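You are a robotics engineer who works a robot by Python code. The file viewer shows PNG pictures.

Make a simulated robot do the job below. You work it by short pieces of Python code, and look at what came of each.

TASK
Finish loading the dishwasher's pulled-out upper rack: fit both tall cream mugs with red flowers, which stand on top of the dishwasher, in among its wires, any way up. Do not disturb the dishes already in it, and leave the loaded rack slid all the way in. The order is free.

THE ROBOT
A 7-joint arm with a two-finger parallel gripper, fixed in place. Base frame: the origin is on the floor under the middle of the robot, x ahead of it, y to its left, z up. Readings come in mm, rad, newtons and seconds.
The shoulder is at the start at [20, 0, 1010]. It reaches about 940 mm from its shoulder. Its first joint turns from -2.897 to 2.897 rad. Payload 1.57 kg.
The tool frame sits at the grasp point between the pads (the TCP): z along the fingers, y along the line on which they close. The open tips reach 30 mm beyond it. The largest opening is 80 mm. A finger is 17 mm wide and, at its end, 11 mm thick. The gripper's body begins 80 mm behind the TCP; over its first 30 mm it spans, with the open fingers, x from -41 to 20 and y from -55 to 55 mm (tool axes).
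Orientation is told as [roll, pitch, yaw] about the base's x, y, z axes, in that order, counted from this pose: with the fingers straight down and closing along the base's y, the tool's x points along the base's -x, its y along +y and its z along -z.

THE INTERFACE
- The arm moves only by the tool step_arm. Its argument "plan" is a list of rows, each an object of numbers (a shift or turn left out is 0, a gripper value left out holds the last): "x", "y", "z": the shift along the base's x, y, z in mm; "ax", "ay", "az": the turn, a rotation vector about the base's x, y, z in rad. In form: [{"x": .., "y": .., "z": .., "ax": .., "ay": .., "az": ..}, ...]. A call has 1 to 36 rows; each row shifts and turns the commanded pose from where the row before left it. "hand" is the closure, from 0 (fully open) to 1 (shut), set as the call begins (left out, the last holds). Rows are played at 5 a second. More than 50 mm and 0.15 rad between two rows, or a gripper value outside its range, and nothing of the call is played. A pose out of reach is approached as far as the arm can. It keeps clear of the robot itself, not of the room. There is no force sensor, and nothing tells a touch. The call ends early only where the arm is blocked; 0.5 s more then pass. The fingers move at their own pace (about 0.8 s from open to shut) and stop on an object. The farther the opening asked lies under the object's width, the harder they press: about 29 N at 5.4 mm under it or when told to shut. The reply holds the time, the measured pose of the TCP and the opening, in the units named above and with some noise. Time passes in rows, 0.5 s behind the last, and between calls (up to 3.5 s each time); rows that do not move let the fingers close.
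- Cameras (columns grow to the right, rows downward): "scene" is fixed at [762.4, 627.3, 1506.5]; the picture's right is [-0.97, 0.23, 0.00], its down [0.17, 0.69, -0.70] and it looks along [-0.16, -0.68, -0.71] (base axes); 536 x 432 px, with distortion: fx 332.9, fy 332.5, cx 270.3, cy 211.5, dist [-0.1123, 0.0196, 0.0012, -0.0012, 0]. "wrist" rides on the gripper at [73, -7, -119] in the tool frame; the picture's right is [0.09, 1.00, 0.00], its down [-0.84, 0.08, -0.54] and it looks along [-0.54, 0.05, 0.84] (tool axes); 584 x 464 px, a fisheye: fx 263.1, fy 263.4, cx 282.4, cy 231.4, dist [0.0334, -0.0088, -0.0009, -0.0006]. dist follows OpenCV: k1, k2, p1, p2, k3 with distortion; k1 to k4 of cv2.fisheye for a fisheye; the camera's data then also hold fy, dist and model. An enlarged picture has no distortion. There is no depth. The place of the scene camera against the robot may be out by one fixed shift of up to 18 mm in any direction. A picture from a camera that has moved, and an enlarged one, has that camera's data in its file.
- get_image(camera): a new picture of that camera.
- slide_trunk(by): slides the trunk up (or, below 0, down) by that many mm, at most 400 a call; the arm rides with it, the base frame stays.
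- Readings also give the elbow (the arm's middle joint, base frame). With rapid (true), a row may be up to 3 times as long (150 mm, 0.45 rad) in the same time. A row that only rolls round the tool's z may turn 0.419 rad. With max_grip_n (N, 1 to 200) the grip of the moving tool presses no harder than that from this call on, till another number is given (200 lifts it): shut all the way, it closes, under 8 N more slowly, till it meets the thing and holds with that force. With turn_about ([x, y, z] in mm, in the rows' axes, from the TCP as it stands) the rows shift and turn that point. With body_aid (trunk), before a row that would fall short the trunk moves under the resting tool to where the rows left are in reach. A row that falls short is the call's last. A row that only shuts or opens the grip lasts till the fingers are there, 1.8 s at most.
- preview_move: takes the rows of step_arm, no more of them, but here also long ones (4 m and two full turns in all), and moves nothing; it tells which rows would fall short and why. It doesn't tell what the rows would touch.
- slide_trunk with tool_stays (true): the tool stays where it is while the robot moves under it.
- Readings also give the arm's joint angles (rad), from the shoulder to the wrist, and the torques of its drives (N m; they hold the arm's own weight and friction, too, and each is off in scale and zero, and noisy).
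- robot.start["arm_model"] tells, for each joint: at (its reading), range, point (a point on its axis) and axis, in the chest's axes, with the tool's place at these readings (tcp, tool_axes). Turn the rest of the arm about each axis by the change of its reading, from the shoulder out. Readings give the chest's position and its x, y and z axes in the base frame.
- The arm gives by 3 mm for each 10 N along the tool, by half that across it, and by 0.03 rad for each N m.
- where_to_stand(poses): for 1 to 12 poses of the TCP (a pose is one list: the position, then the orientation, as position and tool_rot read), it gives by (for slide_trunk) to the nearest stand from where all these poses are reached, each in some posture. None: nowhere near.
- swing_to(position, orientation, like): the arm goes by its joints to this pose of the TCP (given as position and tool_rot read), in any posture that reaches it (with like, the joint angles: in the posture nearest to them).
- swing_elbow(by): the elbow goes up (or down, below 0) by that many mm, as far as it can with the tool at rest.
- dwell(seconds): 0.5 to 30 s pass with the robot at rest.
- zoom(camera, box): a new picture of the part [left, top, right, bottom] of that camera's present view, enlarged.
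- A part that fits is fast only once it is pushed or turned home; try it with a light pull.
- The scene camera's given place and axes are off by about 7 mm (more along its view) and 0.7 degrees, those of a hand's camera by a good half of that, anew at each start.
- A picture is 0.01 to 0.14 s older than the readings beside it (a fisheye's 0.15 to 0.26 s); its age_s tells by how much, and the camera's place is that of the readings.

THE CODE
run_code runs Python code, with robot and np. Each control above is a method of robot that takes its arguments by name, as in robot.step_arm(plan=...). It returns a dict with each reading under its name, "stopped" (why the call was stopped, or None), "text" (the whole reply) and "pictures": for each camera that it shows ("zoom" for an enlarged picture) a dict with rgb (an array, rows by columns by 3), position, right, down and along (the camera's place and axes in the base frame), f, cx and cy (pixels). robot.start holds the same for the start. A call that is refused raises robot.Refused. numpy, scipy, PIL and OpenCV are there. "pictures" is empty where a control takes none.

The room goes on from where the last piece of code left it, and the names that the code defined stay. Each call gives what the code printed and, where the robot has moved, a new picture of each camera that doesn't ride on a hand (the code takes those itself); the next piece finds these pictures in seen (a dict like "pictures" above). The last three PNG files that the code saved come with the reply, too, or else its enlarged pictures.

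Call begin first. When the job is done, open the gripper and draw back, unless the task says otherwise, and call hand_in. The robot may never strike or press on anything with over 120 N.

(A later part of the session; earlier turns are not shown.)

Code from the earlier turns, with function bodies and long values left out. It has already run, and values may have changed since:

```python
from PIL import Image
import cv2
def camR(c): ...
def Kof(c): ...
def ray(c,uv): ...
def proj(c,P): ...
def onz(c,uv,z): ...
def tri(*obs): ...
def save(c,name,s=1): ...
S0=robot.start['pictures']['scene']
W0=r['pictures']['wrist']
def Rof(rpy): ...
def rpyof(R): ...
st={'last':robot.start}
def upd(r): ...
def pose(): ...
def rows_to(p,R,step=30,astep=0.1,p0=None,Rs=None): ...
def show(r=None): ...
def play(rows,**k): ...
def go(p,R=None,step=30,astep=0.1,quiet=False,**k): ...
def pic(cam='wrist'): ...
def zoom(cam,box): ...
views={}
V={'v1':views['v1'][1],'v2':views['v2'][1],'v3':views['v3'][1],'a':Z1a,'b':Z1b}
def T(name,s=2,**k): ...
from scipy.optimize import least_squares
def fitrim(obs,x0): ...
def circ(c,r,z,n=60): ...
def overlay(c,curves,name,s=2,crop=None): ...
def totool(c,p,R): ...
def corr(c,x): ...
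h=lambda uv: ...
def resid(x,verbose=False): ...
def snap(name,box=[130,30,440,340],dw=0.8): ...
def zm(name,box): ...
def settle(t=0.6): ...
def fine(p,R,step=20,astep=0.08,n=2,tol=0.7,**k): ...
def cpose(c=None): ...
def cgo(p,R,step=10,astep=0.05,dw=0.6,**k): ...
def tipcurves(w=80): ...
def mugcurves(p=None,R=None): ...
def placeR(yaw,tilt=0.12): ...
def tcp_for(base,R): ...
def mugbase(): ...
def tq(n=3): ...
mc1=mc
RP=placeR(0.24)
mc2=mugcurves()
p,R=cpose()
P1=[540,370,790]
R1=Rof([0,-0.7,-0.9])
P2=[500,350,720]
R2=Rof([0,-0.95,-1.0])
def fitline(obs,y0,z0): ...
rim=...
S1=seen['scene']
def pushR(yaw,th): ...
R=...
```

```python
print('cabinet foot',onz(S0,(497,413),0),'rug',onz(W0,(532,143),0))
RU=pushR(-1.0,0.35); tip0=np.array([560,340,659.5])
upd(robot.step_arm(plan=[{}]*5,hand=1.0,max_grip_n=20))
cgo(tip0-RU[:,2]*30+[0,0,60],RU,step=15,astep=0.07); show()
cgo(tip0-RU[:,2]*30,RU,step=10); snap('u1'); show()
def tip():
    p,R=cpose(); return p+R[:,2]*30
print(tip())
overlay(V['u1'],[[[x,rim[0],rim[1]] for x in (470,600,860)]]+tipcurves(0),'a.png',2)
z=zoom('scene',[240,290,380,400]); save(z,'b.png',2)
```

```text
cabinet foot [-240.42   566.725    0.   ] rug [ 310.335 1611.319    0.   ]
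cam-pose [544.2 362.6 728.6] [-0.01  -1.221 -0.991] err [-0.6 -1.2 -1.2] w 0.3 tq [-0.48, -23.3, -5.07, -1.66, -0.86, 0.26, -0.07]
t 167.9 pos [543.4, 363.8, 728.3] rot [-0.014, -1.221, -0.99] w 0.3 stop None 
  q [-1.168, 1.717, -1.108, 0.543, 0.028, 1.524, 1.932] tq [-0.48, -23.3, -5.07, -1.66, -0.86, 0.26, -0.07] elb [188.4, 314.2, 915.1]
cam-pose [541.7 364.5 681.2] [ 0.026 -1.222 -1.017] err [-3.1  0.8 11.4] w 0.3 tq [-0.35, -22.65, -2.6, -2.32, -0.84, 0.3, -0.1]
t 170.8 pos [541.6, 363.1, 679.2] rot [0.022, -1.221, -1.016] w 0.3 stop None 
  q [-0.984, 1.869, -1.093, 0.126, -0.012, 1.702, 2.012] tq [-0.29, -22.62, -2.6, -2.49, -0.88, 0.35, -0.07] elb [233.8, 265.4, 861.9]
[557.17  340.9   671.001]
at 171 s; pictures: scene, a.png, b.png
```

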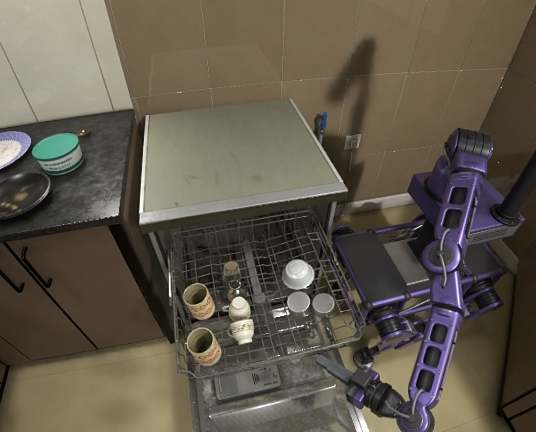

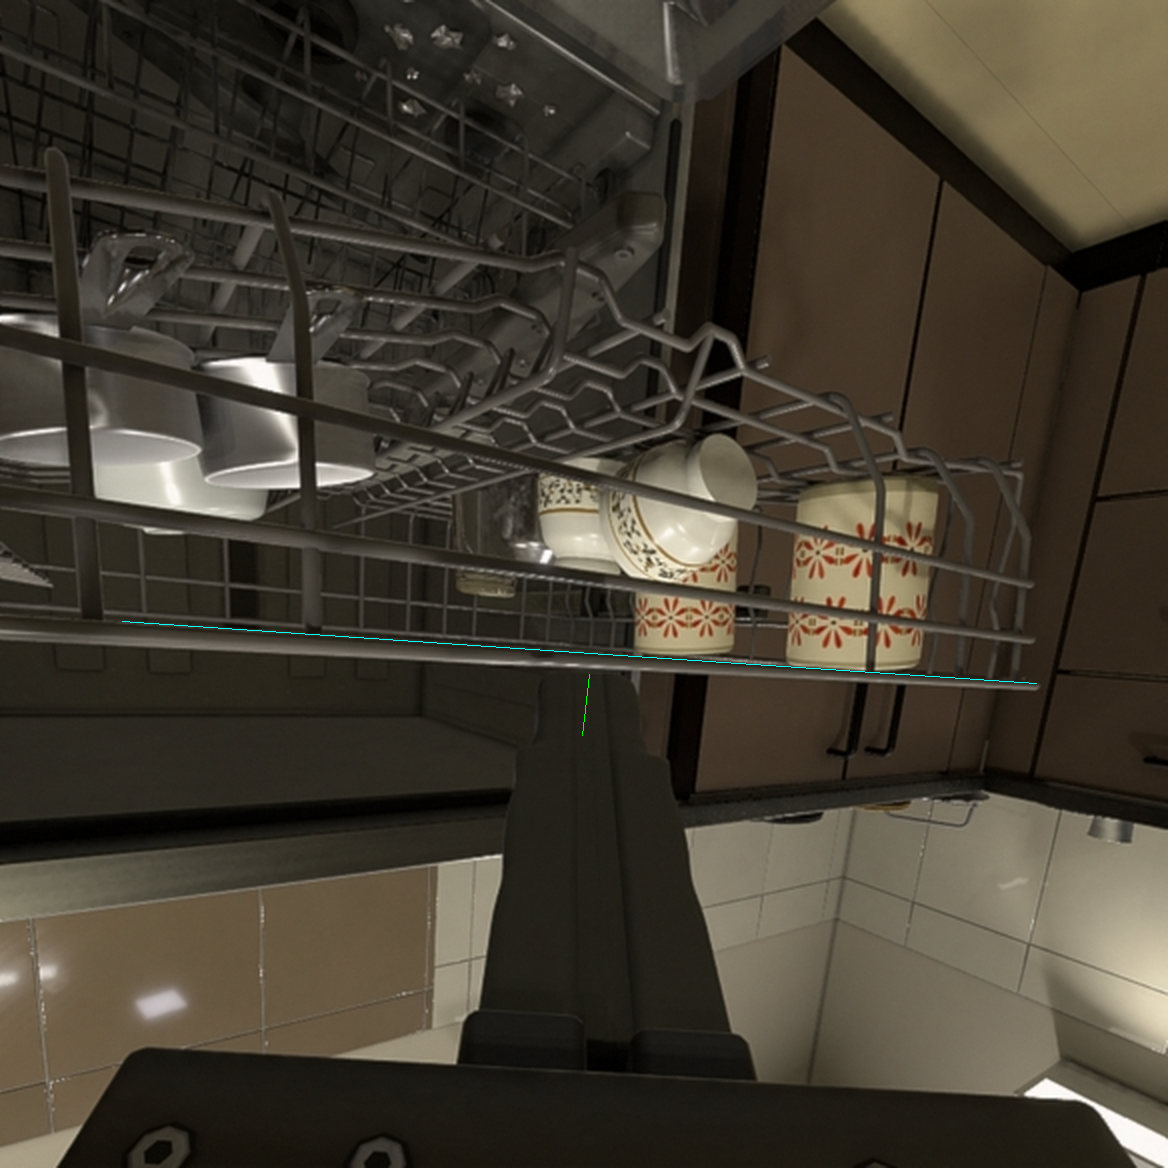

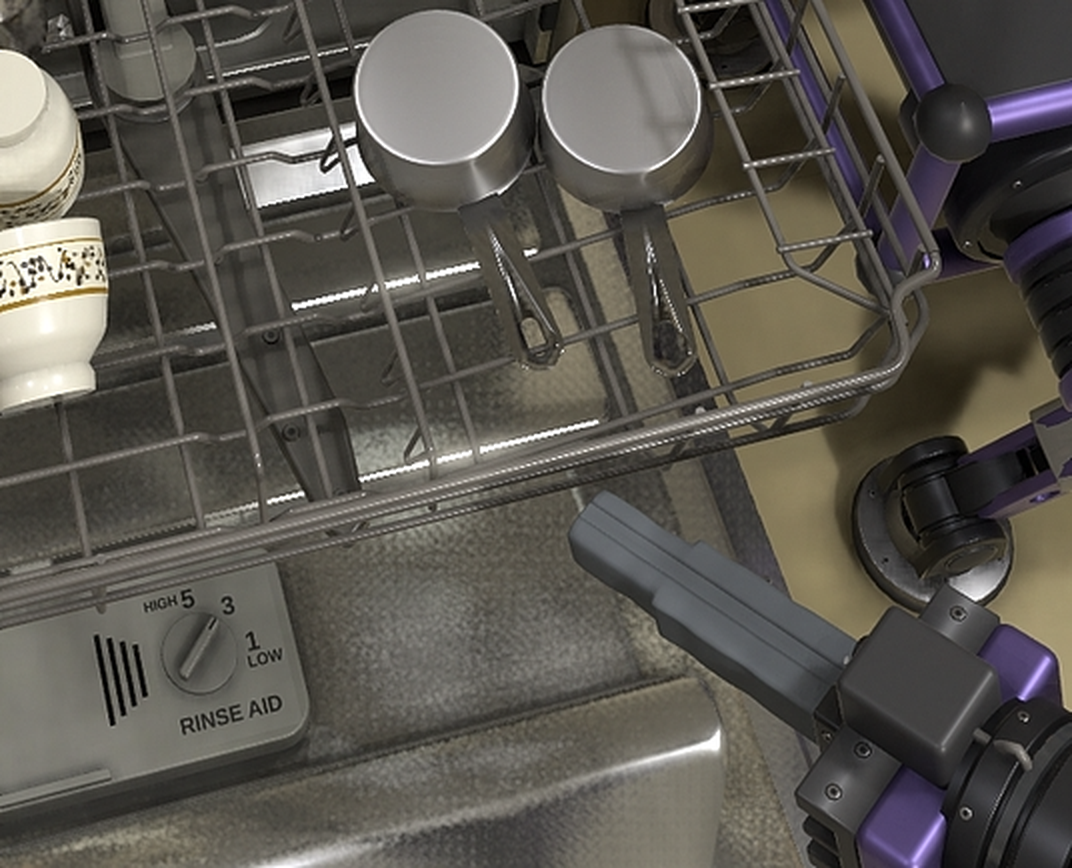

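```python
rim=fitline({'f1':[(130,172),(300,290),(450,395),(600,497),(760,608)],'u1':[(100,632),(300,647),(560,663),(750,673),(1000,685)],'r2':[(1040,20),(965,235),(885,450),(830,590)],'r3':[(1003,20),(925,240),(850,470),(810,590)],'q4':[(1000,878),(1150,860)]},311,657)
RU=pushR(-0.95,0.33); tip0=np.array([535,334,661.5])
cgo(tip0-RU[:,2]*30,RU,step=8,astep=0.03); snap('u2'); show(); print(tip(),st['last']['chest position'])
overlay(V['u2'],[[[x,rim[0],rim[1]] for x in (470,600,860)]]+tipcurves(0),'a.png',2)
```

```text
[312.528 661.338   0.009] [-0.3 -0.1 -0.1  0.8  1.3 -0.6 -1.2 -1.6 -1.4 -0.4 -1.3  0.3  1.2  1.  -0.1 -1.  -0.5 -0.4 -1.6 -2.3  0.9]
cam-pose [520.5 356.4 671. ] [-0.013 -1.235 -0.934] err [ 2.  -0.7 -0.2] w 0.3 tq [-0.35, -21.64, -5.63, -1.62, -0.85, 0.35, -0.1]
t 173.4 pos [519.9, 357.3, 671.2] rot [-0.015, -1.234, -0.934] w 0.3 stop None 
  q [-1.264, 1.763, -1.033, 0.688, -0.017, 1.4, 2.021] tq [-0.41, -21.75, -5.71, -1.84, -0.85, 0.35, -0.05] elb [157.1, 323.8, 895.8]
[536.994 333.354 661.153] [-1.2, -0.2, 984.2]
at 173 s; pictures: scene, a.png
```

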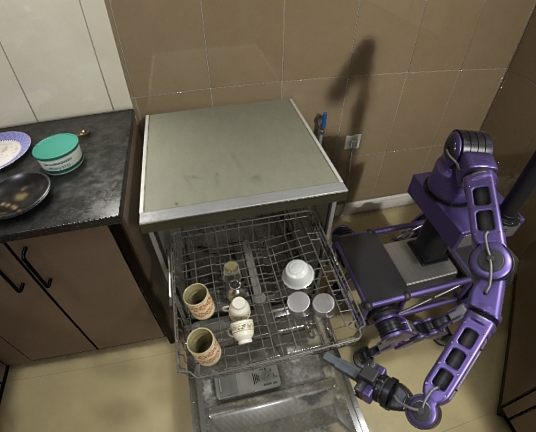

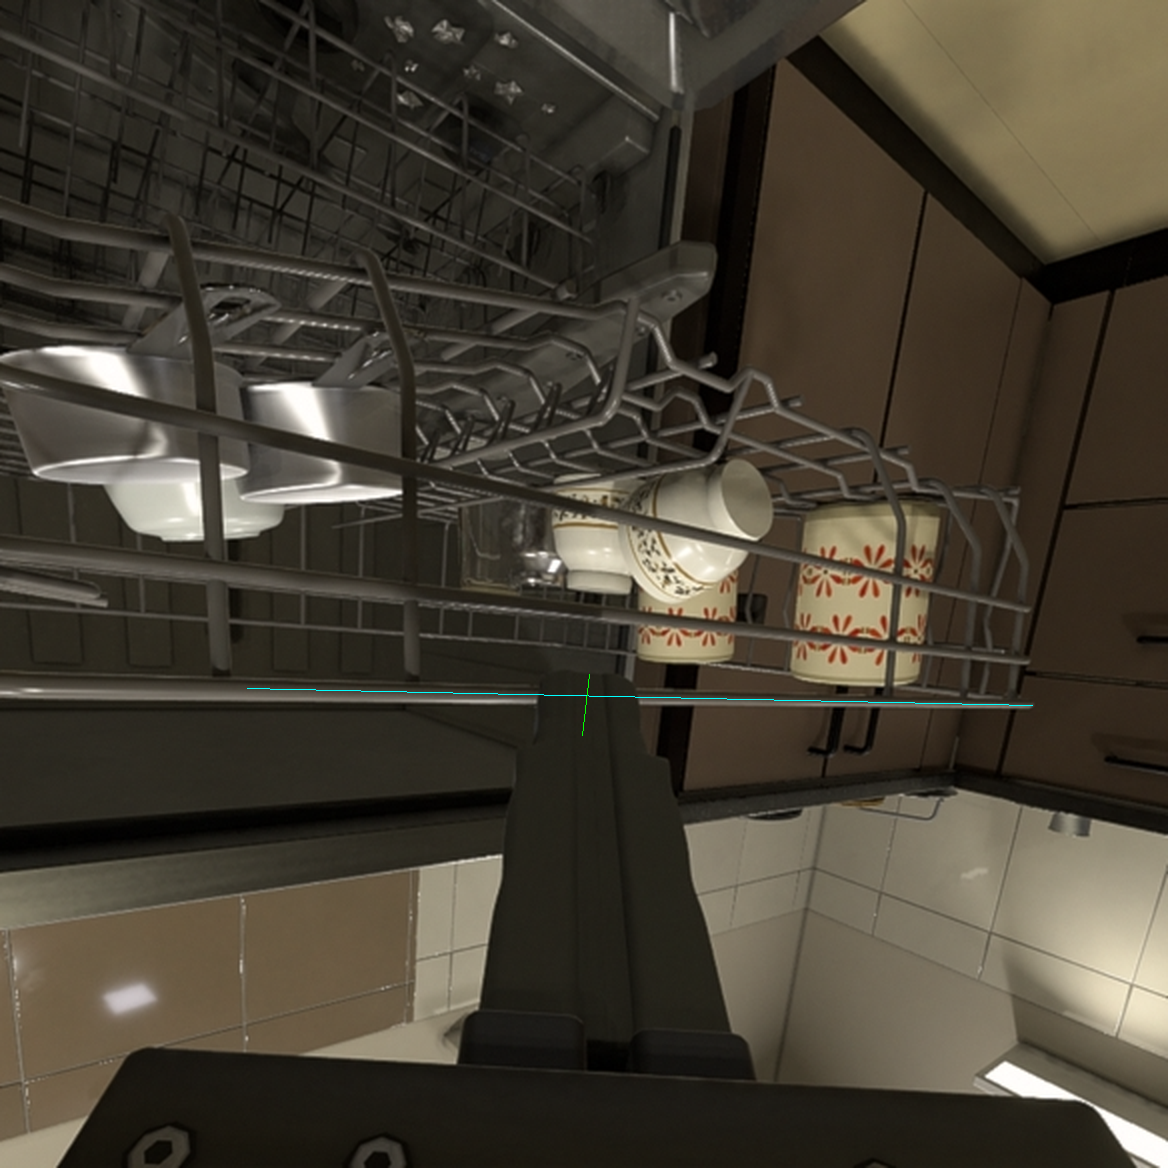

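```python
def pushstep(dy,n,dx=0,dz=0):
    r=play([dict(x=dx/n,y=dy/n,z=dz/n)]*n); a=r['joint torques']; r=settle(0.5); t=tip()
    print('tip',t.round(1),'tq',a[0],r['joint torques'],'elb',r['elbow']); return r
for i in range(7):
    r=pushstep(-5,3)
    if abs(r['joint torques'][0])>14: break
snap('u3'); save(V['u3'],'a.png',2)
z=zoom('scene',[160,205,375,385]); save(z,'b.png',2)
```

```text
tip [535.6 330.  659.2] tq -0.36 [-0.17, -21.47, -5.95, -1.85, -0.81, 0.35, -0.04] elb [151.0, 326.7, 900.1]
tip [536.4 324.7 660.9] tq -0.65 [-0.23, -20.92, -6.1, -1.68, -0.86, 0.35, -0.07] elb [146.6, 332.1, 902.1]
tip [536.1 320.4 662. ] tq 0.47 [0.77, -21.08, -6.28, -0.3, -0.97, 1.02, -0.06] elb [141.5, 333.2, 907.2]
tip [535.2 315.3 661.3] tq 0.95 [0.85, -20.44, -6.61, -0.54, -0.87, 0.77, -0.05] elb [137.1, 331.9, 905.5]
tip [536.3 309.8 660.1] tq 1.87 [1.91, -20.05, -6.91, -0.34, -1.01, 0.34, -0.06] elb [137.3, 334.3, 911.0]
tip [536.3 304.1 660.9] tq 1.28 [1.41, -19.94, -6.96, -0.36, -1.02, 0.36, -0.05] elb [134.0, 336.0, 910.5]
tip [536.3 299.8 660.5] tq 1.5 [1.51, -19.77, -6.99, -0.08, -1.02, 0.64, -0.08] elb [129.3, 338.2, 911.5]
at 184 s; pictures: scene, a.png, b.png
```

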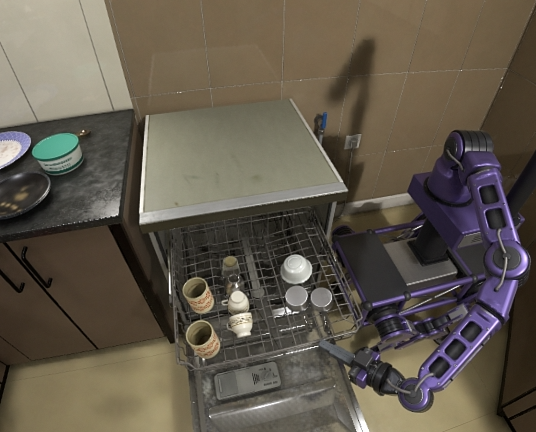

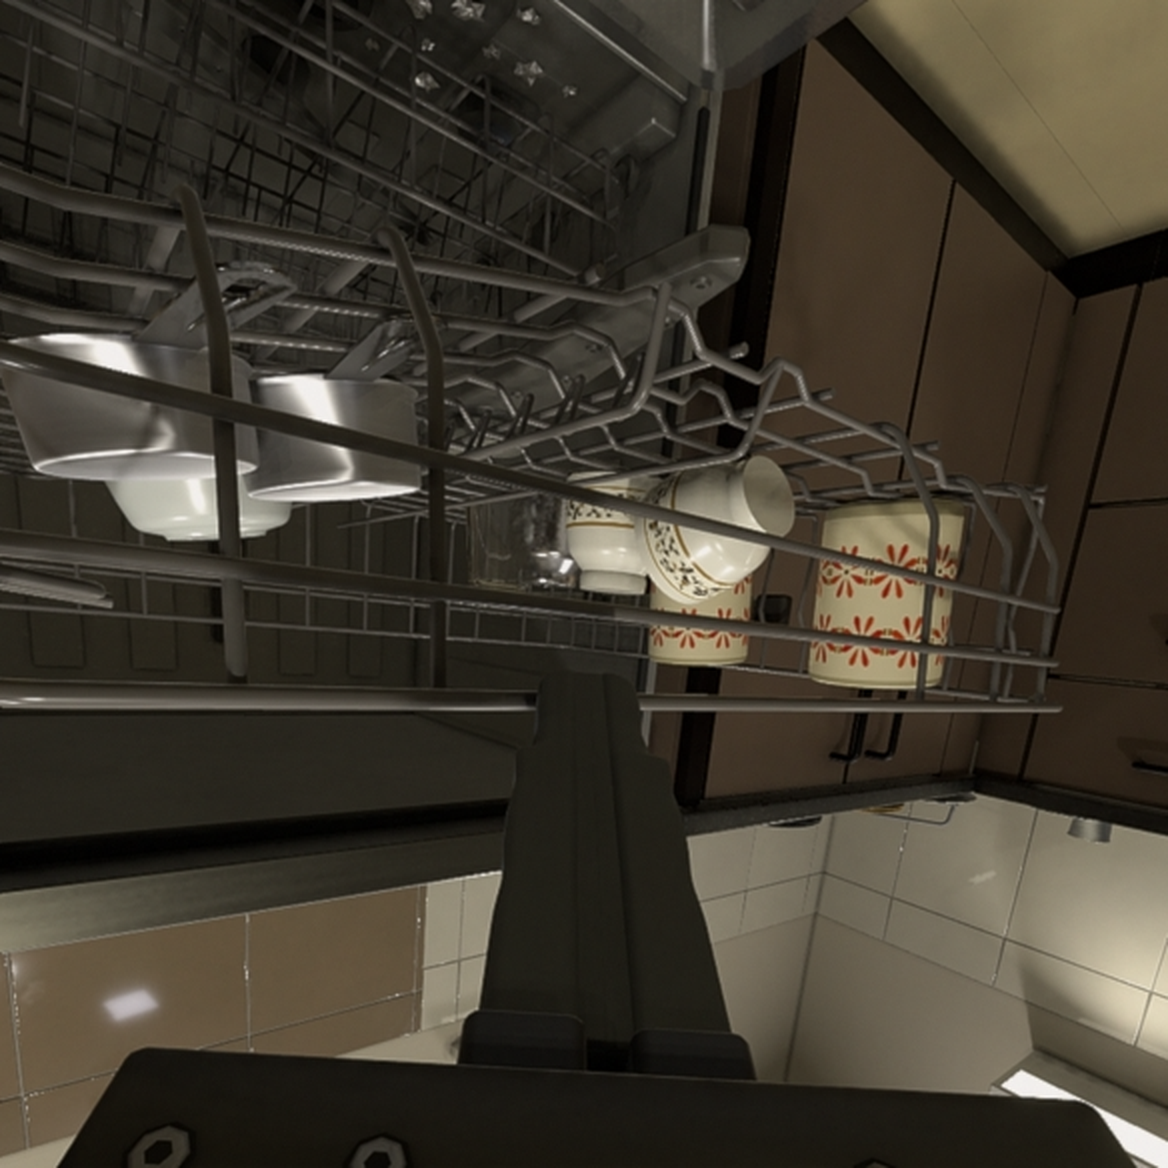

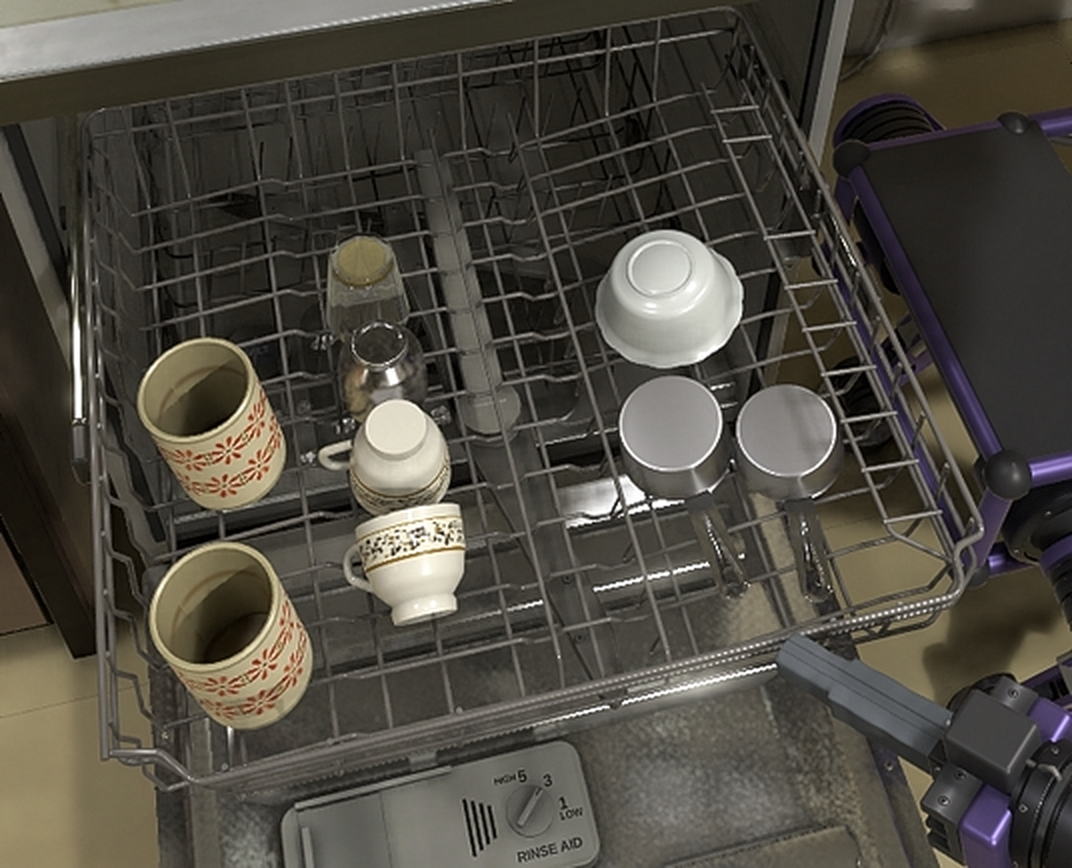

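```python
for i in range(4):
    t=tip()
    r=pushstep(-50,12,dz=np.clip(661-t[2],-1,1)*0.5)
    if abs(r['joint torques'][0])>7 or r['stopped']: break
snap('u4'); save(V['u4'],'a.png',2); show()
z=zoom('scene',[150,170,375,370]); save(z,'b.png',2)
```

```text
tip [536.2 248.7 662. ] tq 0.84 [0.89, -17.97, -6.5, 0.35, -0.22, 0.7, -0.06] elb [110.5, 344.8, 925.6]
tip [536.2 197.8 661.2] tq 0.46 [0.8, -16.4, -6.36, 1.33, -0.07, 0.78, -0.04] elb [103.5, 351.1, 934.4]
tip [537.  148.2 662.5] tq 0.79 [0.94, -15.66, -7.09, 1.54, -0.12, 0.66, 0.0] elb [97.8, 346.1, 931.5]
tip [536.5  99.1 662.4] tq 1.22 [1.46, -14.75, -7.68, 1.87, -0.29, 0.23, -0.07] elb [103.7, 345.5, 926.8]
t 197.9 pos [520.4, 122.6, 669.5] rot [-0.018, -1.239, -0.939] w 0.3 stop None 
  q [-1.422, 1.672, -1.016, 1.644, -0.019, 0.63, 2.035] tq [1.52, -14.84, -7.64, 1.68, -0.3, 0.23, -0.09] elb [103.7, 345.5, 926.8]
at 198 s; pictures: scene, a.png, b.png
```

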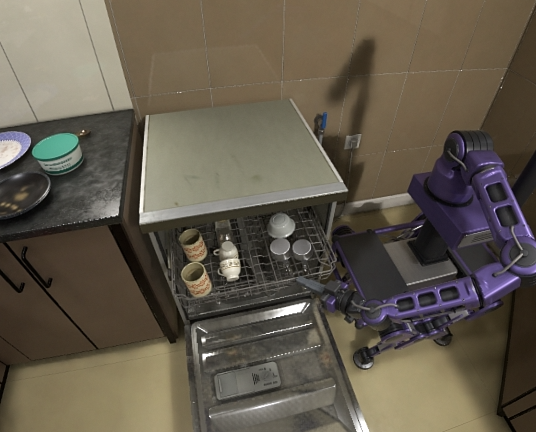

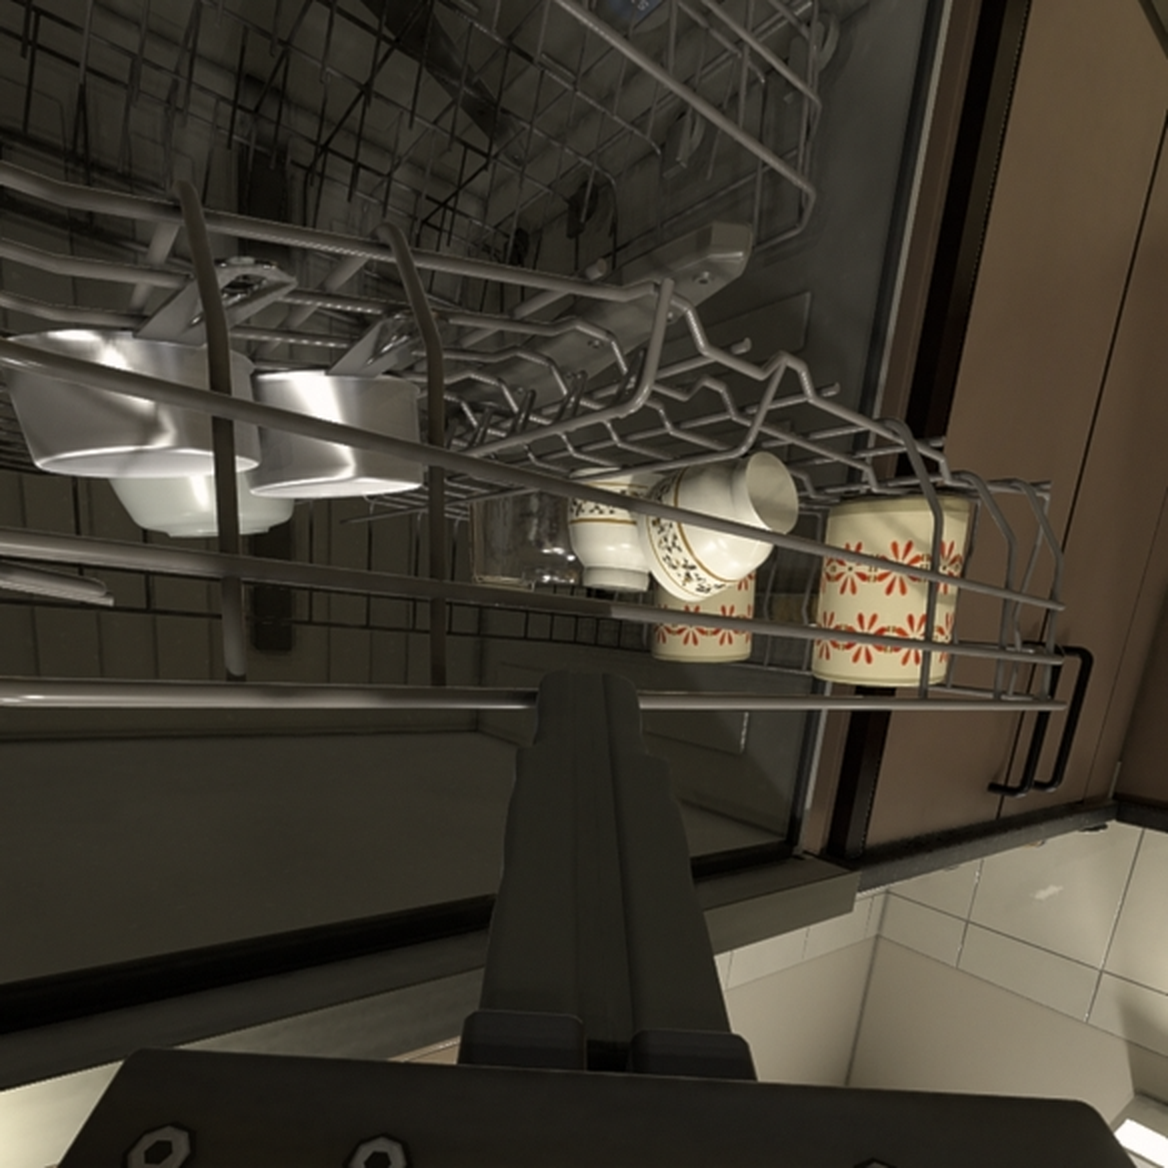

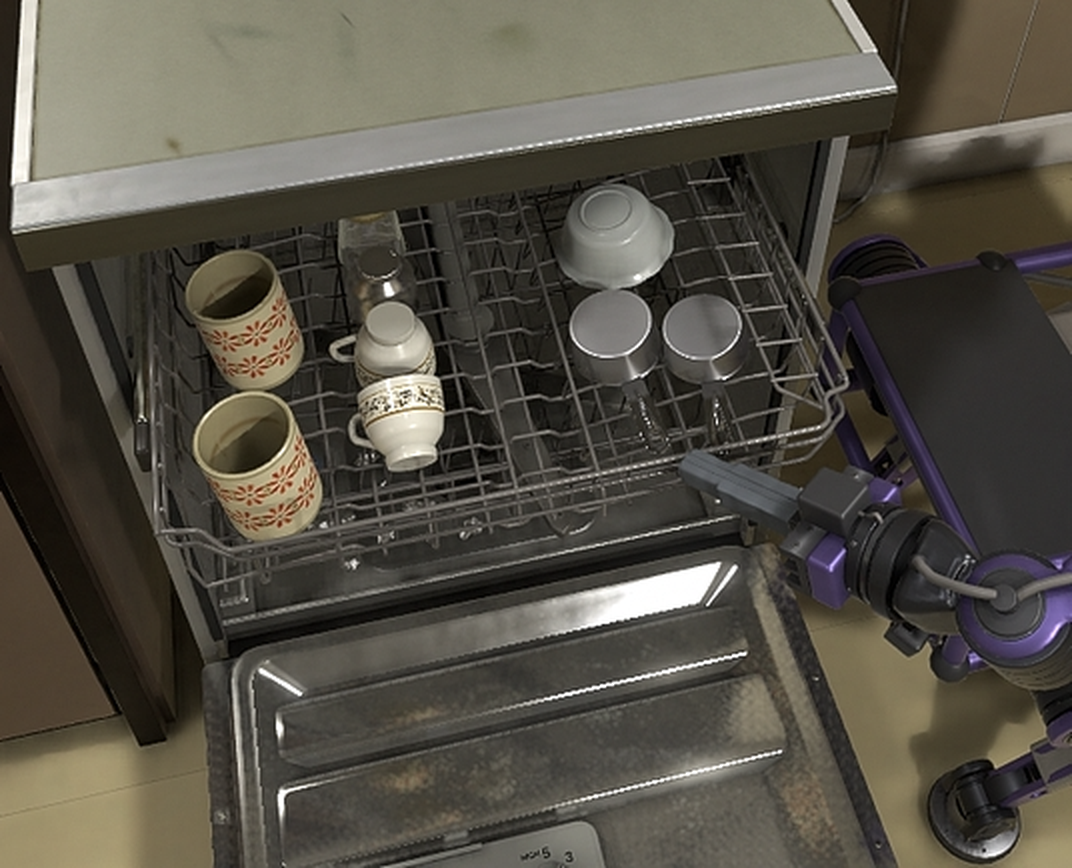

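```python
play([dict(y=4)]*5); settle()
RU=pushR(-1.2,0.33); tip0=np.array([630,118,661.5]); s0=tip0-RU[:,2]*30
print(robot.preview_move(plan=rows_to(s0,RU)+rows_to(s0-[0,260,0],RU,50,0.15,s0,RU))['text'])
cgo(s0+[0,8,0],RU,step=12,astep=0.04); cgo(s0,RU,step=4); show(); print(tip())
snap('u5'); overlay(V['u5'],[[[x,rim[0]-222,rim[1]] for x in (550,600,860)]]+tipcurves(0),'a.png',2)
```

```text
every row is in reach
cam-pose [618.9 152.4 668.3] [-0.002 -1.246 -1.199] err [-0.9 -0.1 -2.9] w 0.3 tq [-0.2, -21.16, -6.65, -0.86, -0.81, 0.29, -0.07]
cam-pose [620.9 146.6 673.9] [ 0.017 -1.24  -1.217] err [1.2 2.1 2.7] w 0.3 tq [-0.41, -20.56, -6.92, -1.15, -0.78, 0.32, -0.07]
t 204.1 pos [620.4, 145.9, 671.4] rot [0.011, -1.238, -1.212] w 0.3 stop None 
  q [-0.998, 1.74, -1.066, 0.904, -0.007, 1.182, 1.991] tq [-0.41, -20.56, -6.92, -1.15, -0.78, 0.32, -0.07] elb [235.7, 278.6, 907.2]
[631.21  120.134 664.158]
at 205 s; pictures: scene, a.png
```

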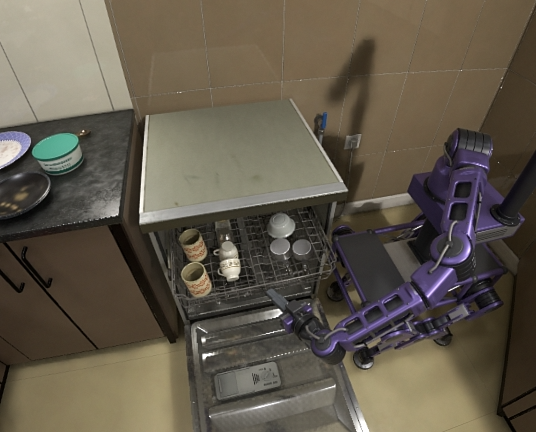

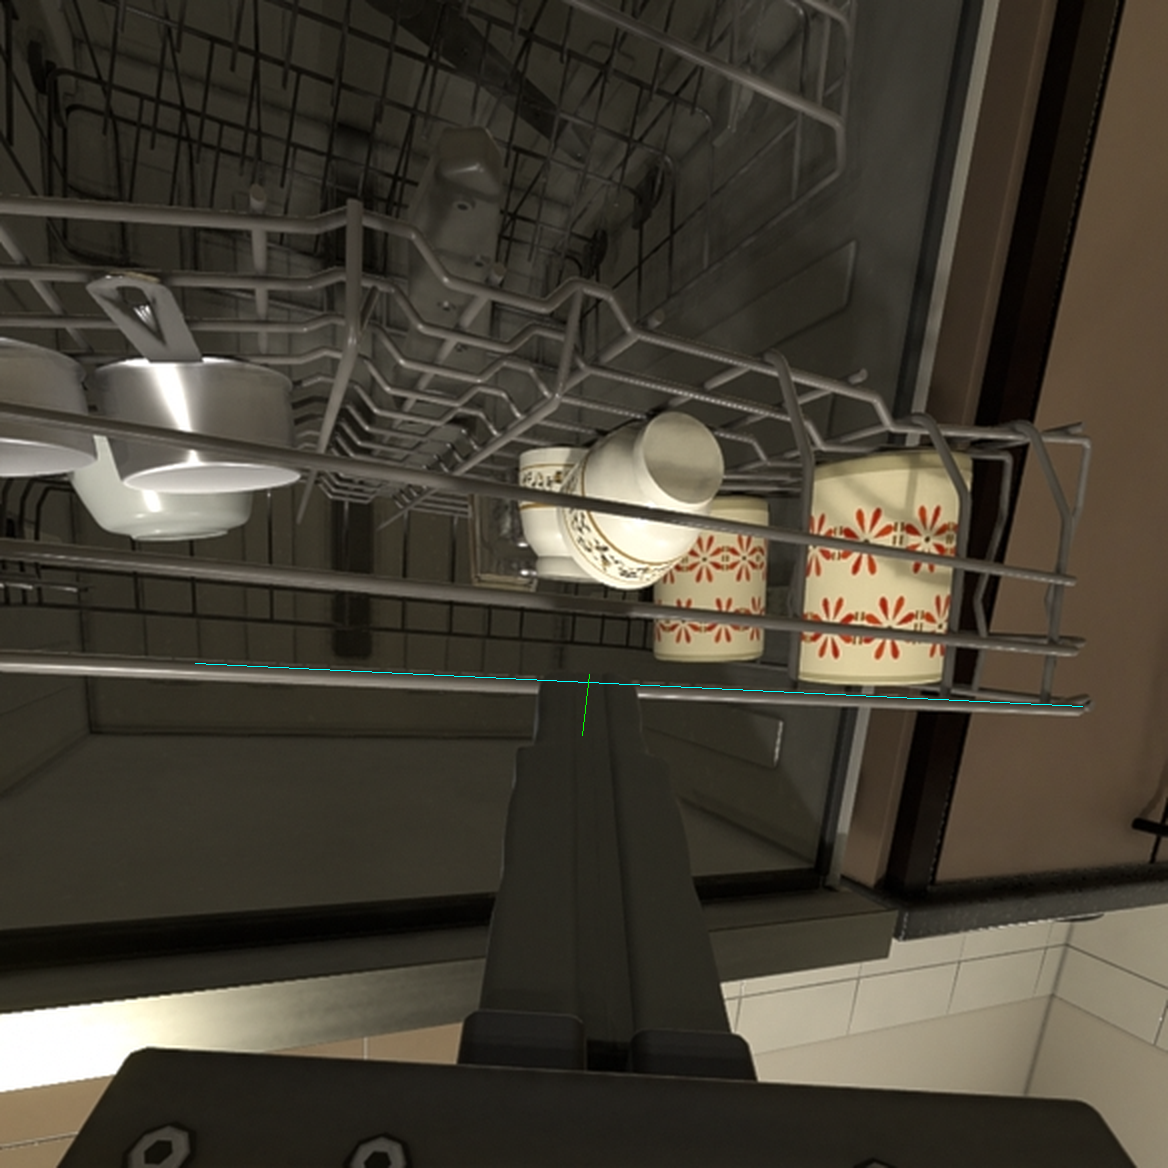

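```python
pushstep(-15,5,dz=-2); pushstep(-15,7)
for i in range(3):
    t=tip()
    r=pushstep(-45,12,dz=np.clip(661.5-t[2],-1,1)*0.5)
    if abs(r['joint torques'][0])>7 or r['stopped']: break
snap('u6'); save(V['u6'],'a.png',2); show()
z=zoom('scene',[150,170,375,370]); save(z,'b.png',2)
```

```text
tip [629.3 103.7 660.6] tq -0.21 [-0.33, -20.55, -7.01, -1.09, -0.82, 0.3, -0.06] elb [234.9, 278.6, 908.2]
tip [630.   92.5 661. ] tq 1.53 [1.27, -19.54, -7.54, 0.59, -0.88, 0.59, -0.09] elb [233.5, 281.3, 910.4]
tip [632.   43.4 662.2] tq 1.59 [1.79, -19.31, -8.51, 0.06, -1.02, 0.25, -0.08] elb [235.2, 281.7, 915.5]
tip [631.4   0.7 661.8] tq 1.28 [1.2, -17.62, -7.57, 1.8, -0.54, 1.04, -0.09] elb [241.4, 279.3, 915.7]
tip [630.6 -48.4 661.5] tq 1.14 [1.3, -17.12, -7.86, 0.93, -0.52, -0.06, -0.08] elb [248.2, 271.3, 913.3]
t 219.6 pos [621.1, -20.5, 669.5] rot [0.003, -1.24, -1.208] w 0.3 stop None 
  q [-0.955, 1.719, -1.082, 1.332, -0.026, 0.73, 1.969] tq [1.44, -17.44, -8.21, 0.88, -0.53, -0.03, -0.08] elb [248.2, 271.3, 913.3]
at 220 s; pictures: scene, a.png, b.png
```

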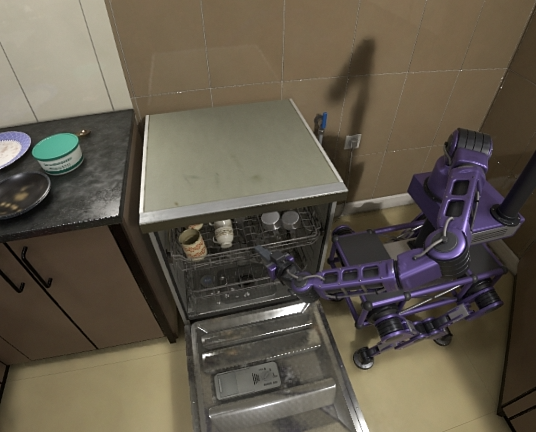

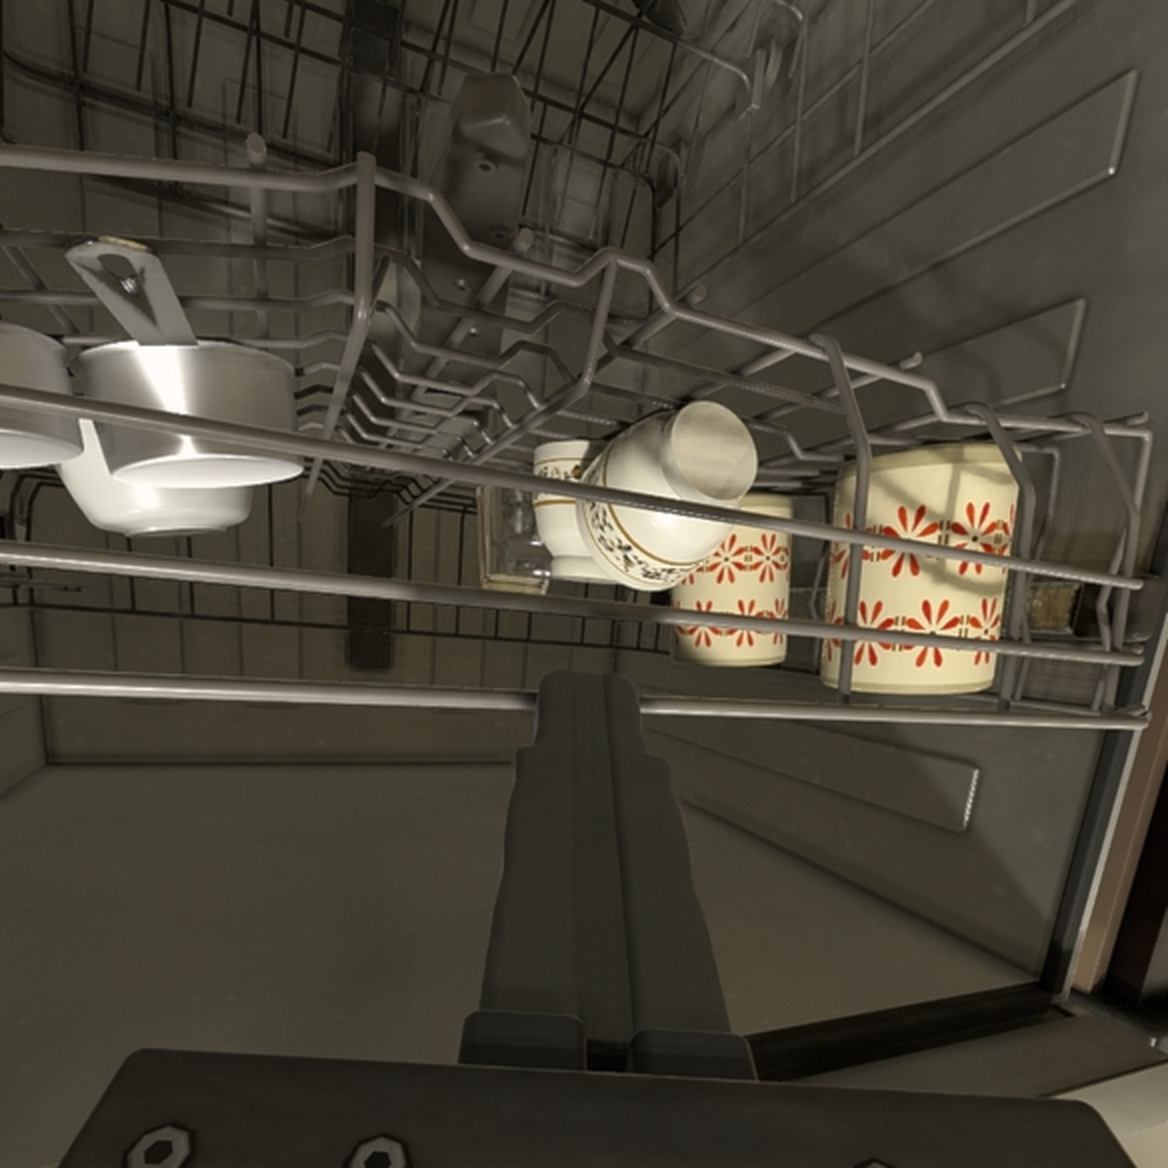

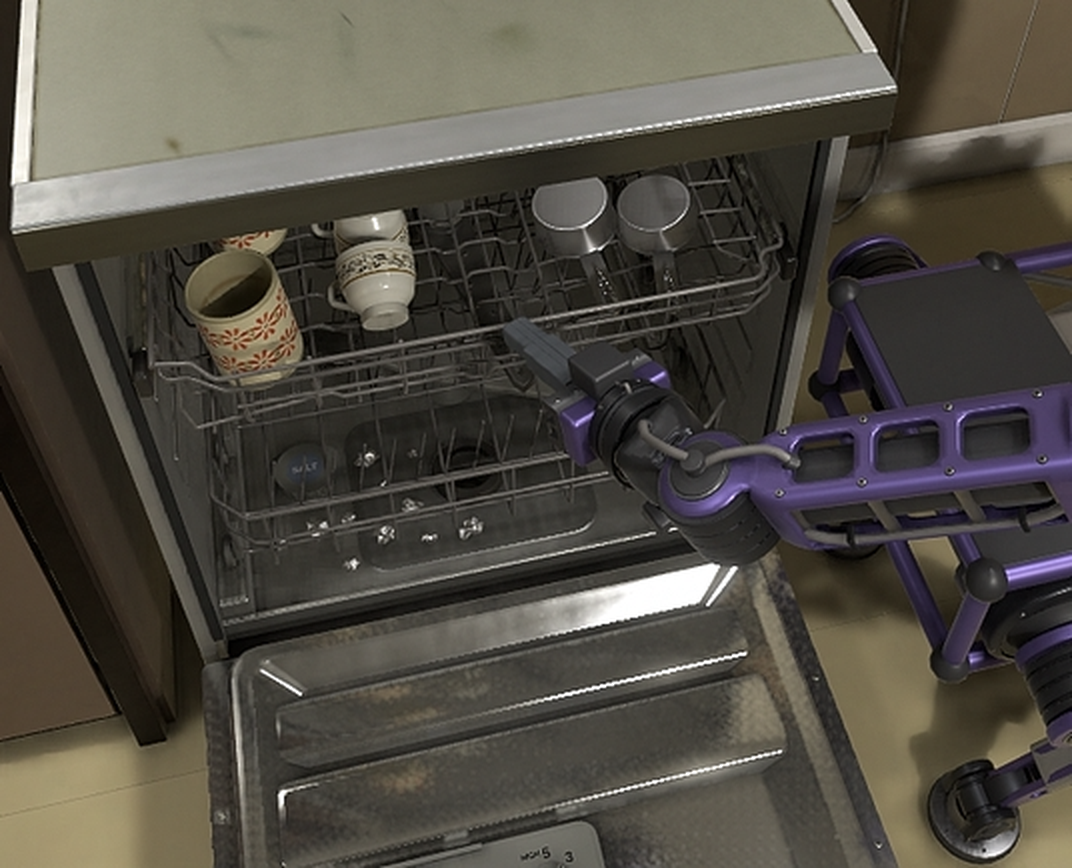

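```python
for i in range(24):
    t=tip()
    r=pushstep(-4,2,dz=np.clip(661.5-t[2],-1,1)*0.3)
    if abs(r['joint torques'][0])>4.5 or r['stopped']: break
snap('u7'); save(V['u7'],'a.png',2); show()
z=zoom('scene',[130,170,355,370]); save(z,'b.png',2)
```

```text
tip [631.1 -51.6 662.4] tq 1.56 [1.35, -17.94, -8.67, 1.47, -0.67, 0.53, -0.1] elb [251.8, 270.5, 914.9]
tip [630.9 -55.4 662. ] tq 1.63 [1.18, -18.0, -9.3, 0.73, -0.85, -0.01, -0.08] elb [254.2, 270.3, 915.1]
tip [630.9 -58.4 661.7] tq 1.48 [1.26, -16.61, -7.94, 1.18, -0.46, 0.23, -0.06] elb [251.4, 267.5, 912.5]
tip [630.3 -62.6 661.5] tq 1.52 [1.43, -17.18, -7.83, 1.21, -0.43, 0.15, -0.05] elb [253.5, 265.2, 915.0]
tip [631.  -67.6 662.3] tq 1.65 [1.58, -16.63, -7.72, 1.93, -0.3, 0.63, -0.06] elb [253.9, 264.1, 912.6]
tip [630.2 -70.7 661.7] tq 1.44 [1.3, -16.07, -7.27, 2.29, -0.23, 0.92, -0.05] elb [253.9, 264.1, 912.6]
tip [631.3 -76.  661.7] tq 2.12 [1.55, -16.42, -7.41, 1.7, -0.27, 0.61, -0.07] elb [256.5, 264.1, 912.5]
tip [631.3 -79.3 662. ] tq 1.05 [1.47, -16.51, -7.57, 1.89, -0.25, 0.53, -0.09] elb [259.2, 263.2, 914.1]
tip [630.7 -81.7 662.5] tq 1.96 [1.62, -16.41, -7.76, 1.73, -0.26, 0.59, -0.07] elb [258.0, 263.4, 912.3]
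tip [630.8 -86.6 661.6] tq 1.6 [1.43, -16.05, -7.33, 2.22, -0.19, 0.77, -0.05] elb [259.4, 263.2, 911.0]
tip [631.4 -90.5 661.5] tq 1.16 [1.41, -15.77, -6.32, 1.55, 0.09, 0.52, -0.03] elb [260.8, 261.1, 910.0]
tip [631.5 -95.6 661.9] tq 1.67 [1.58, -16.36, -7.23, 2.57, -0.17, 0.89, -0.07] elb [258.8, 260.1, 909.6]
tip [631.7 -97.4 660.8] tq 1.66 [1.59, -15.26, -6.11, 2.18, 0.06, 0.59, -0.05] elb [261.6, 256.8, 910.6]
tip [ 632.2 -103.2  661.2] tq 1.45 [1.45, -15.67, -6.82, 1.56, -0.01, 0.21, -0.04] elb [263.0, 257.5, 908.7]
tip [ 631.6 -105.4  661.3] tq 1.7 [1.86, -15.49, -6.3, 1.87, 0.05, 0.45, -0.06] elb [266.3, 257.0, 908.4]
tip [ 629.9 -110.5  661.2] tq 1.52 [1.29, -15.8, -6.75, 1.57, 0.02, 0.06, -0.04] elb [267.8, 254.2, 906.6]
tip [ 632.  -113.3  661.3] tq 1.08 [1.35, -15.52, -6.6, 1.9, 0.06, 0.28, 0.0] elb [267.2, 253.4, 906.3]
tip [ 631.8 -114.8  660.8] tq 4.09 [4.09, -15.1, -7.33, 2.63, -0.17, 0.26, -0.07] elb [267.1, 252.9, 907.9]
tip [ 631.  -116.2  662.2] tq 7.11 [7.09, -14.55, -9.36, 4.58, -0.64, 0.59, -0.08] elb [267.7, 255.0, 911.7]
t 243.2 pos [619.3, -89.7, 670.2] rot [0.012, -1.236, -1.212] w 0.3 stop None 
  q [-0.883, 1.731, -1.101, 1.421, -0.031, 0.565, 1.955] tq [7.14, -14.4, -9.17, 4.47, -0.64, 0.54, -0.1] elb [267.7, 255.0, 911.7]
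at 243 s; pictures: scene, a.png, b.png
```

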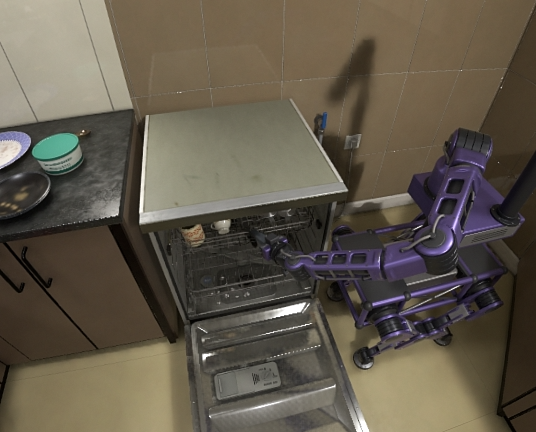

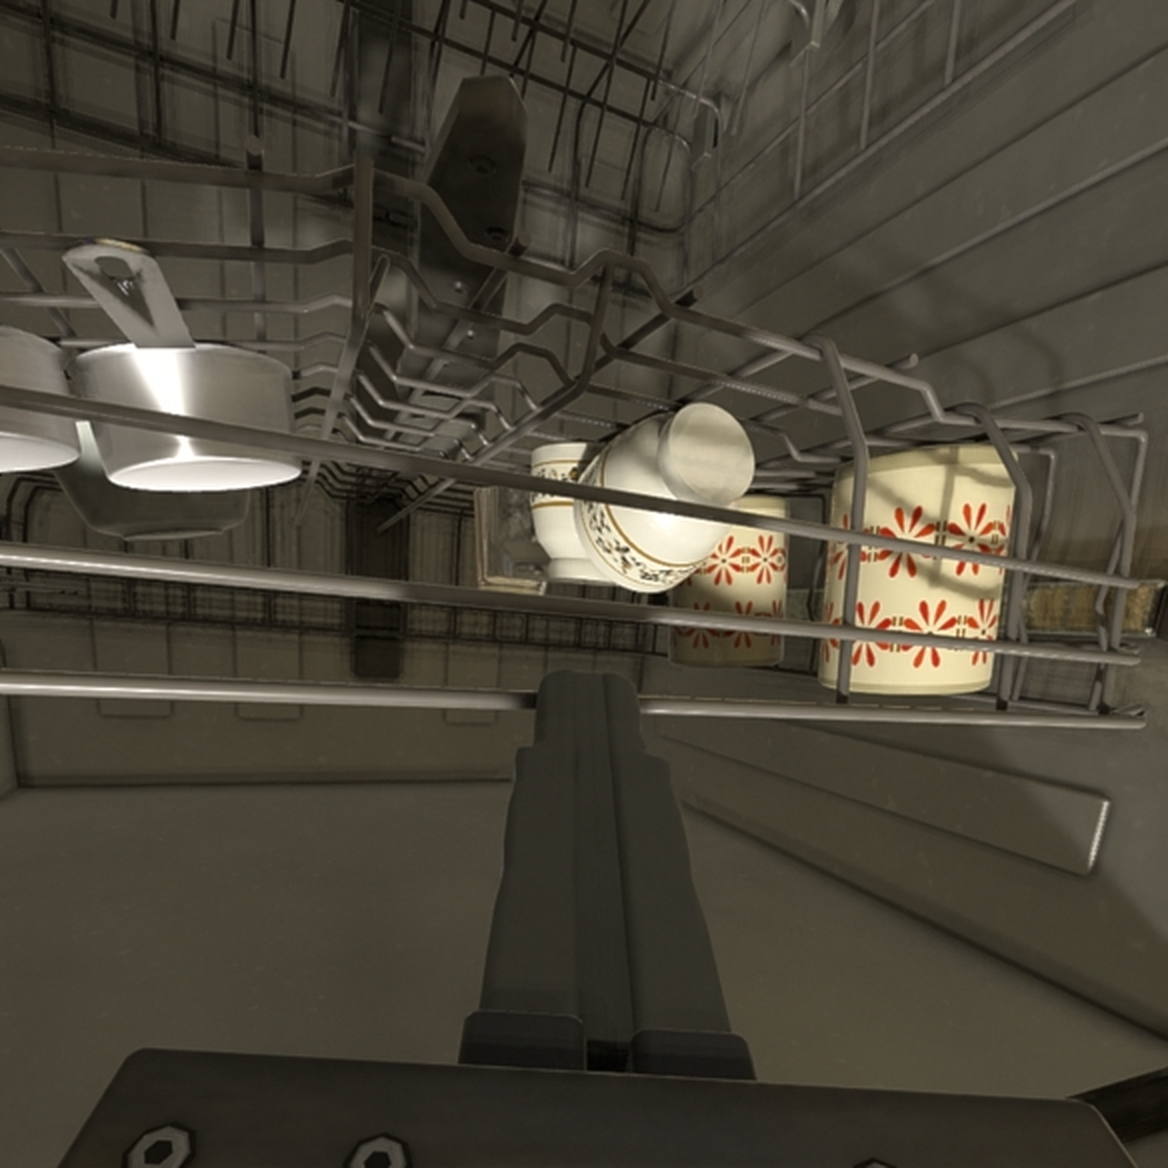

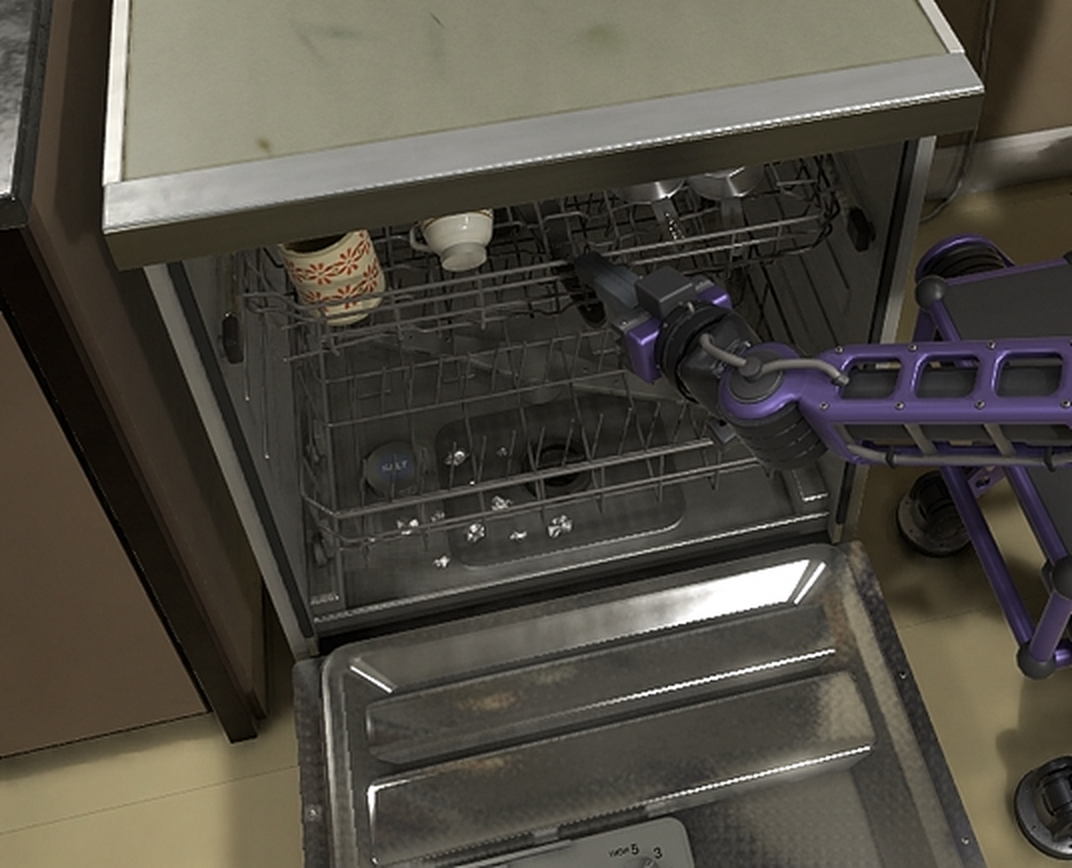

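```python
box=[165,210,245,270]
za=zoom('scene',box)
pushstep(-3,2); pushstep(-3,2)
zb=zoom('scene',box)
def shift(a,b,roi):
    g=lambda c: cv2.cvtColor(c['rgb'],cv2.COLOR_RGB2GRAY).astype(np.float32)[roi[1]:roi[3],roi[0]:roi[2]]
    A_,B_=g(a),g(b); return cv2.phaseCorrelate(cv2.GaussianBlur(A_,(0,0),1),cv2.GaussianBlur(B_,(0,0),1),cv2.createHanningWindow(A_.shape[::-1],cv2.CV_32F))
print('px per mm ~',za['f']/1130*0.72,'shift',shift(za,zb,(110,140,290,270)))
play([dict(y=2)]*5+[dict(y=5)]*6); settle(1.5); print(tip(),st['last']['joint torques'])
zc=zoom('scene',box); print('after backing off',shift(za,zc,(110,140,290,270)))
Image.fromarray(np.hstack([za['rgb'],zb['rgb'],zc['rgb']])).save('a.png')
snap('u8'); save(V['u8'],'b.png',2)
```

```text
tip [ 631.  -117.3  660.8] tq 10.58 [10.24, -13.39, -10.27, 6.01, -0.86, 0.68, -0.1] elb [268.8, 250.2, 910.5]
tip [ 631.4 -117.3  662.3] tq 14.06 [14.17, -11.68, -10.82, 8.96, -0.97, 1.5, -0.13] elb [268.5, 251.2, 911.0]
px per mm ~ 1.3976283185840708 shift ((0.005375395630295543, 0.5057174113624399), 0.9765976284953302)
[629.893 -91.102 661.851] [-0.45, -17.96, -8.44, 0.45, -0.48, 0.27, -0.05]
after backing off ((0.0012970055581718043, 0.5040993250102588), 0.9745077838034296)
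at 250 s; pictures: scene, a.png, b.png
```

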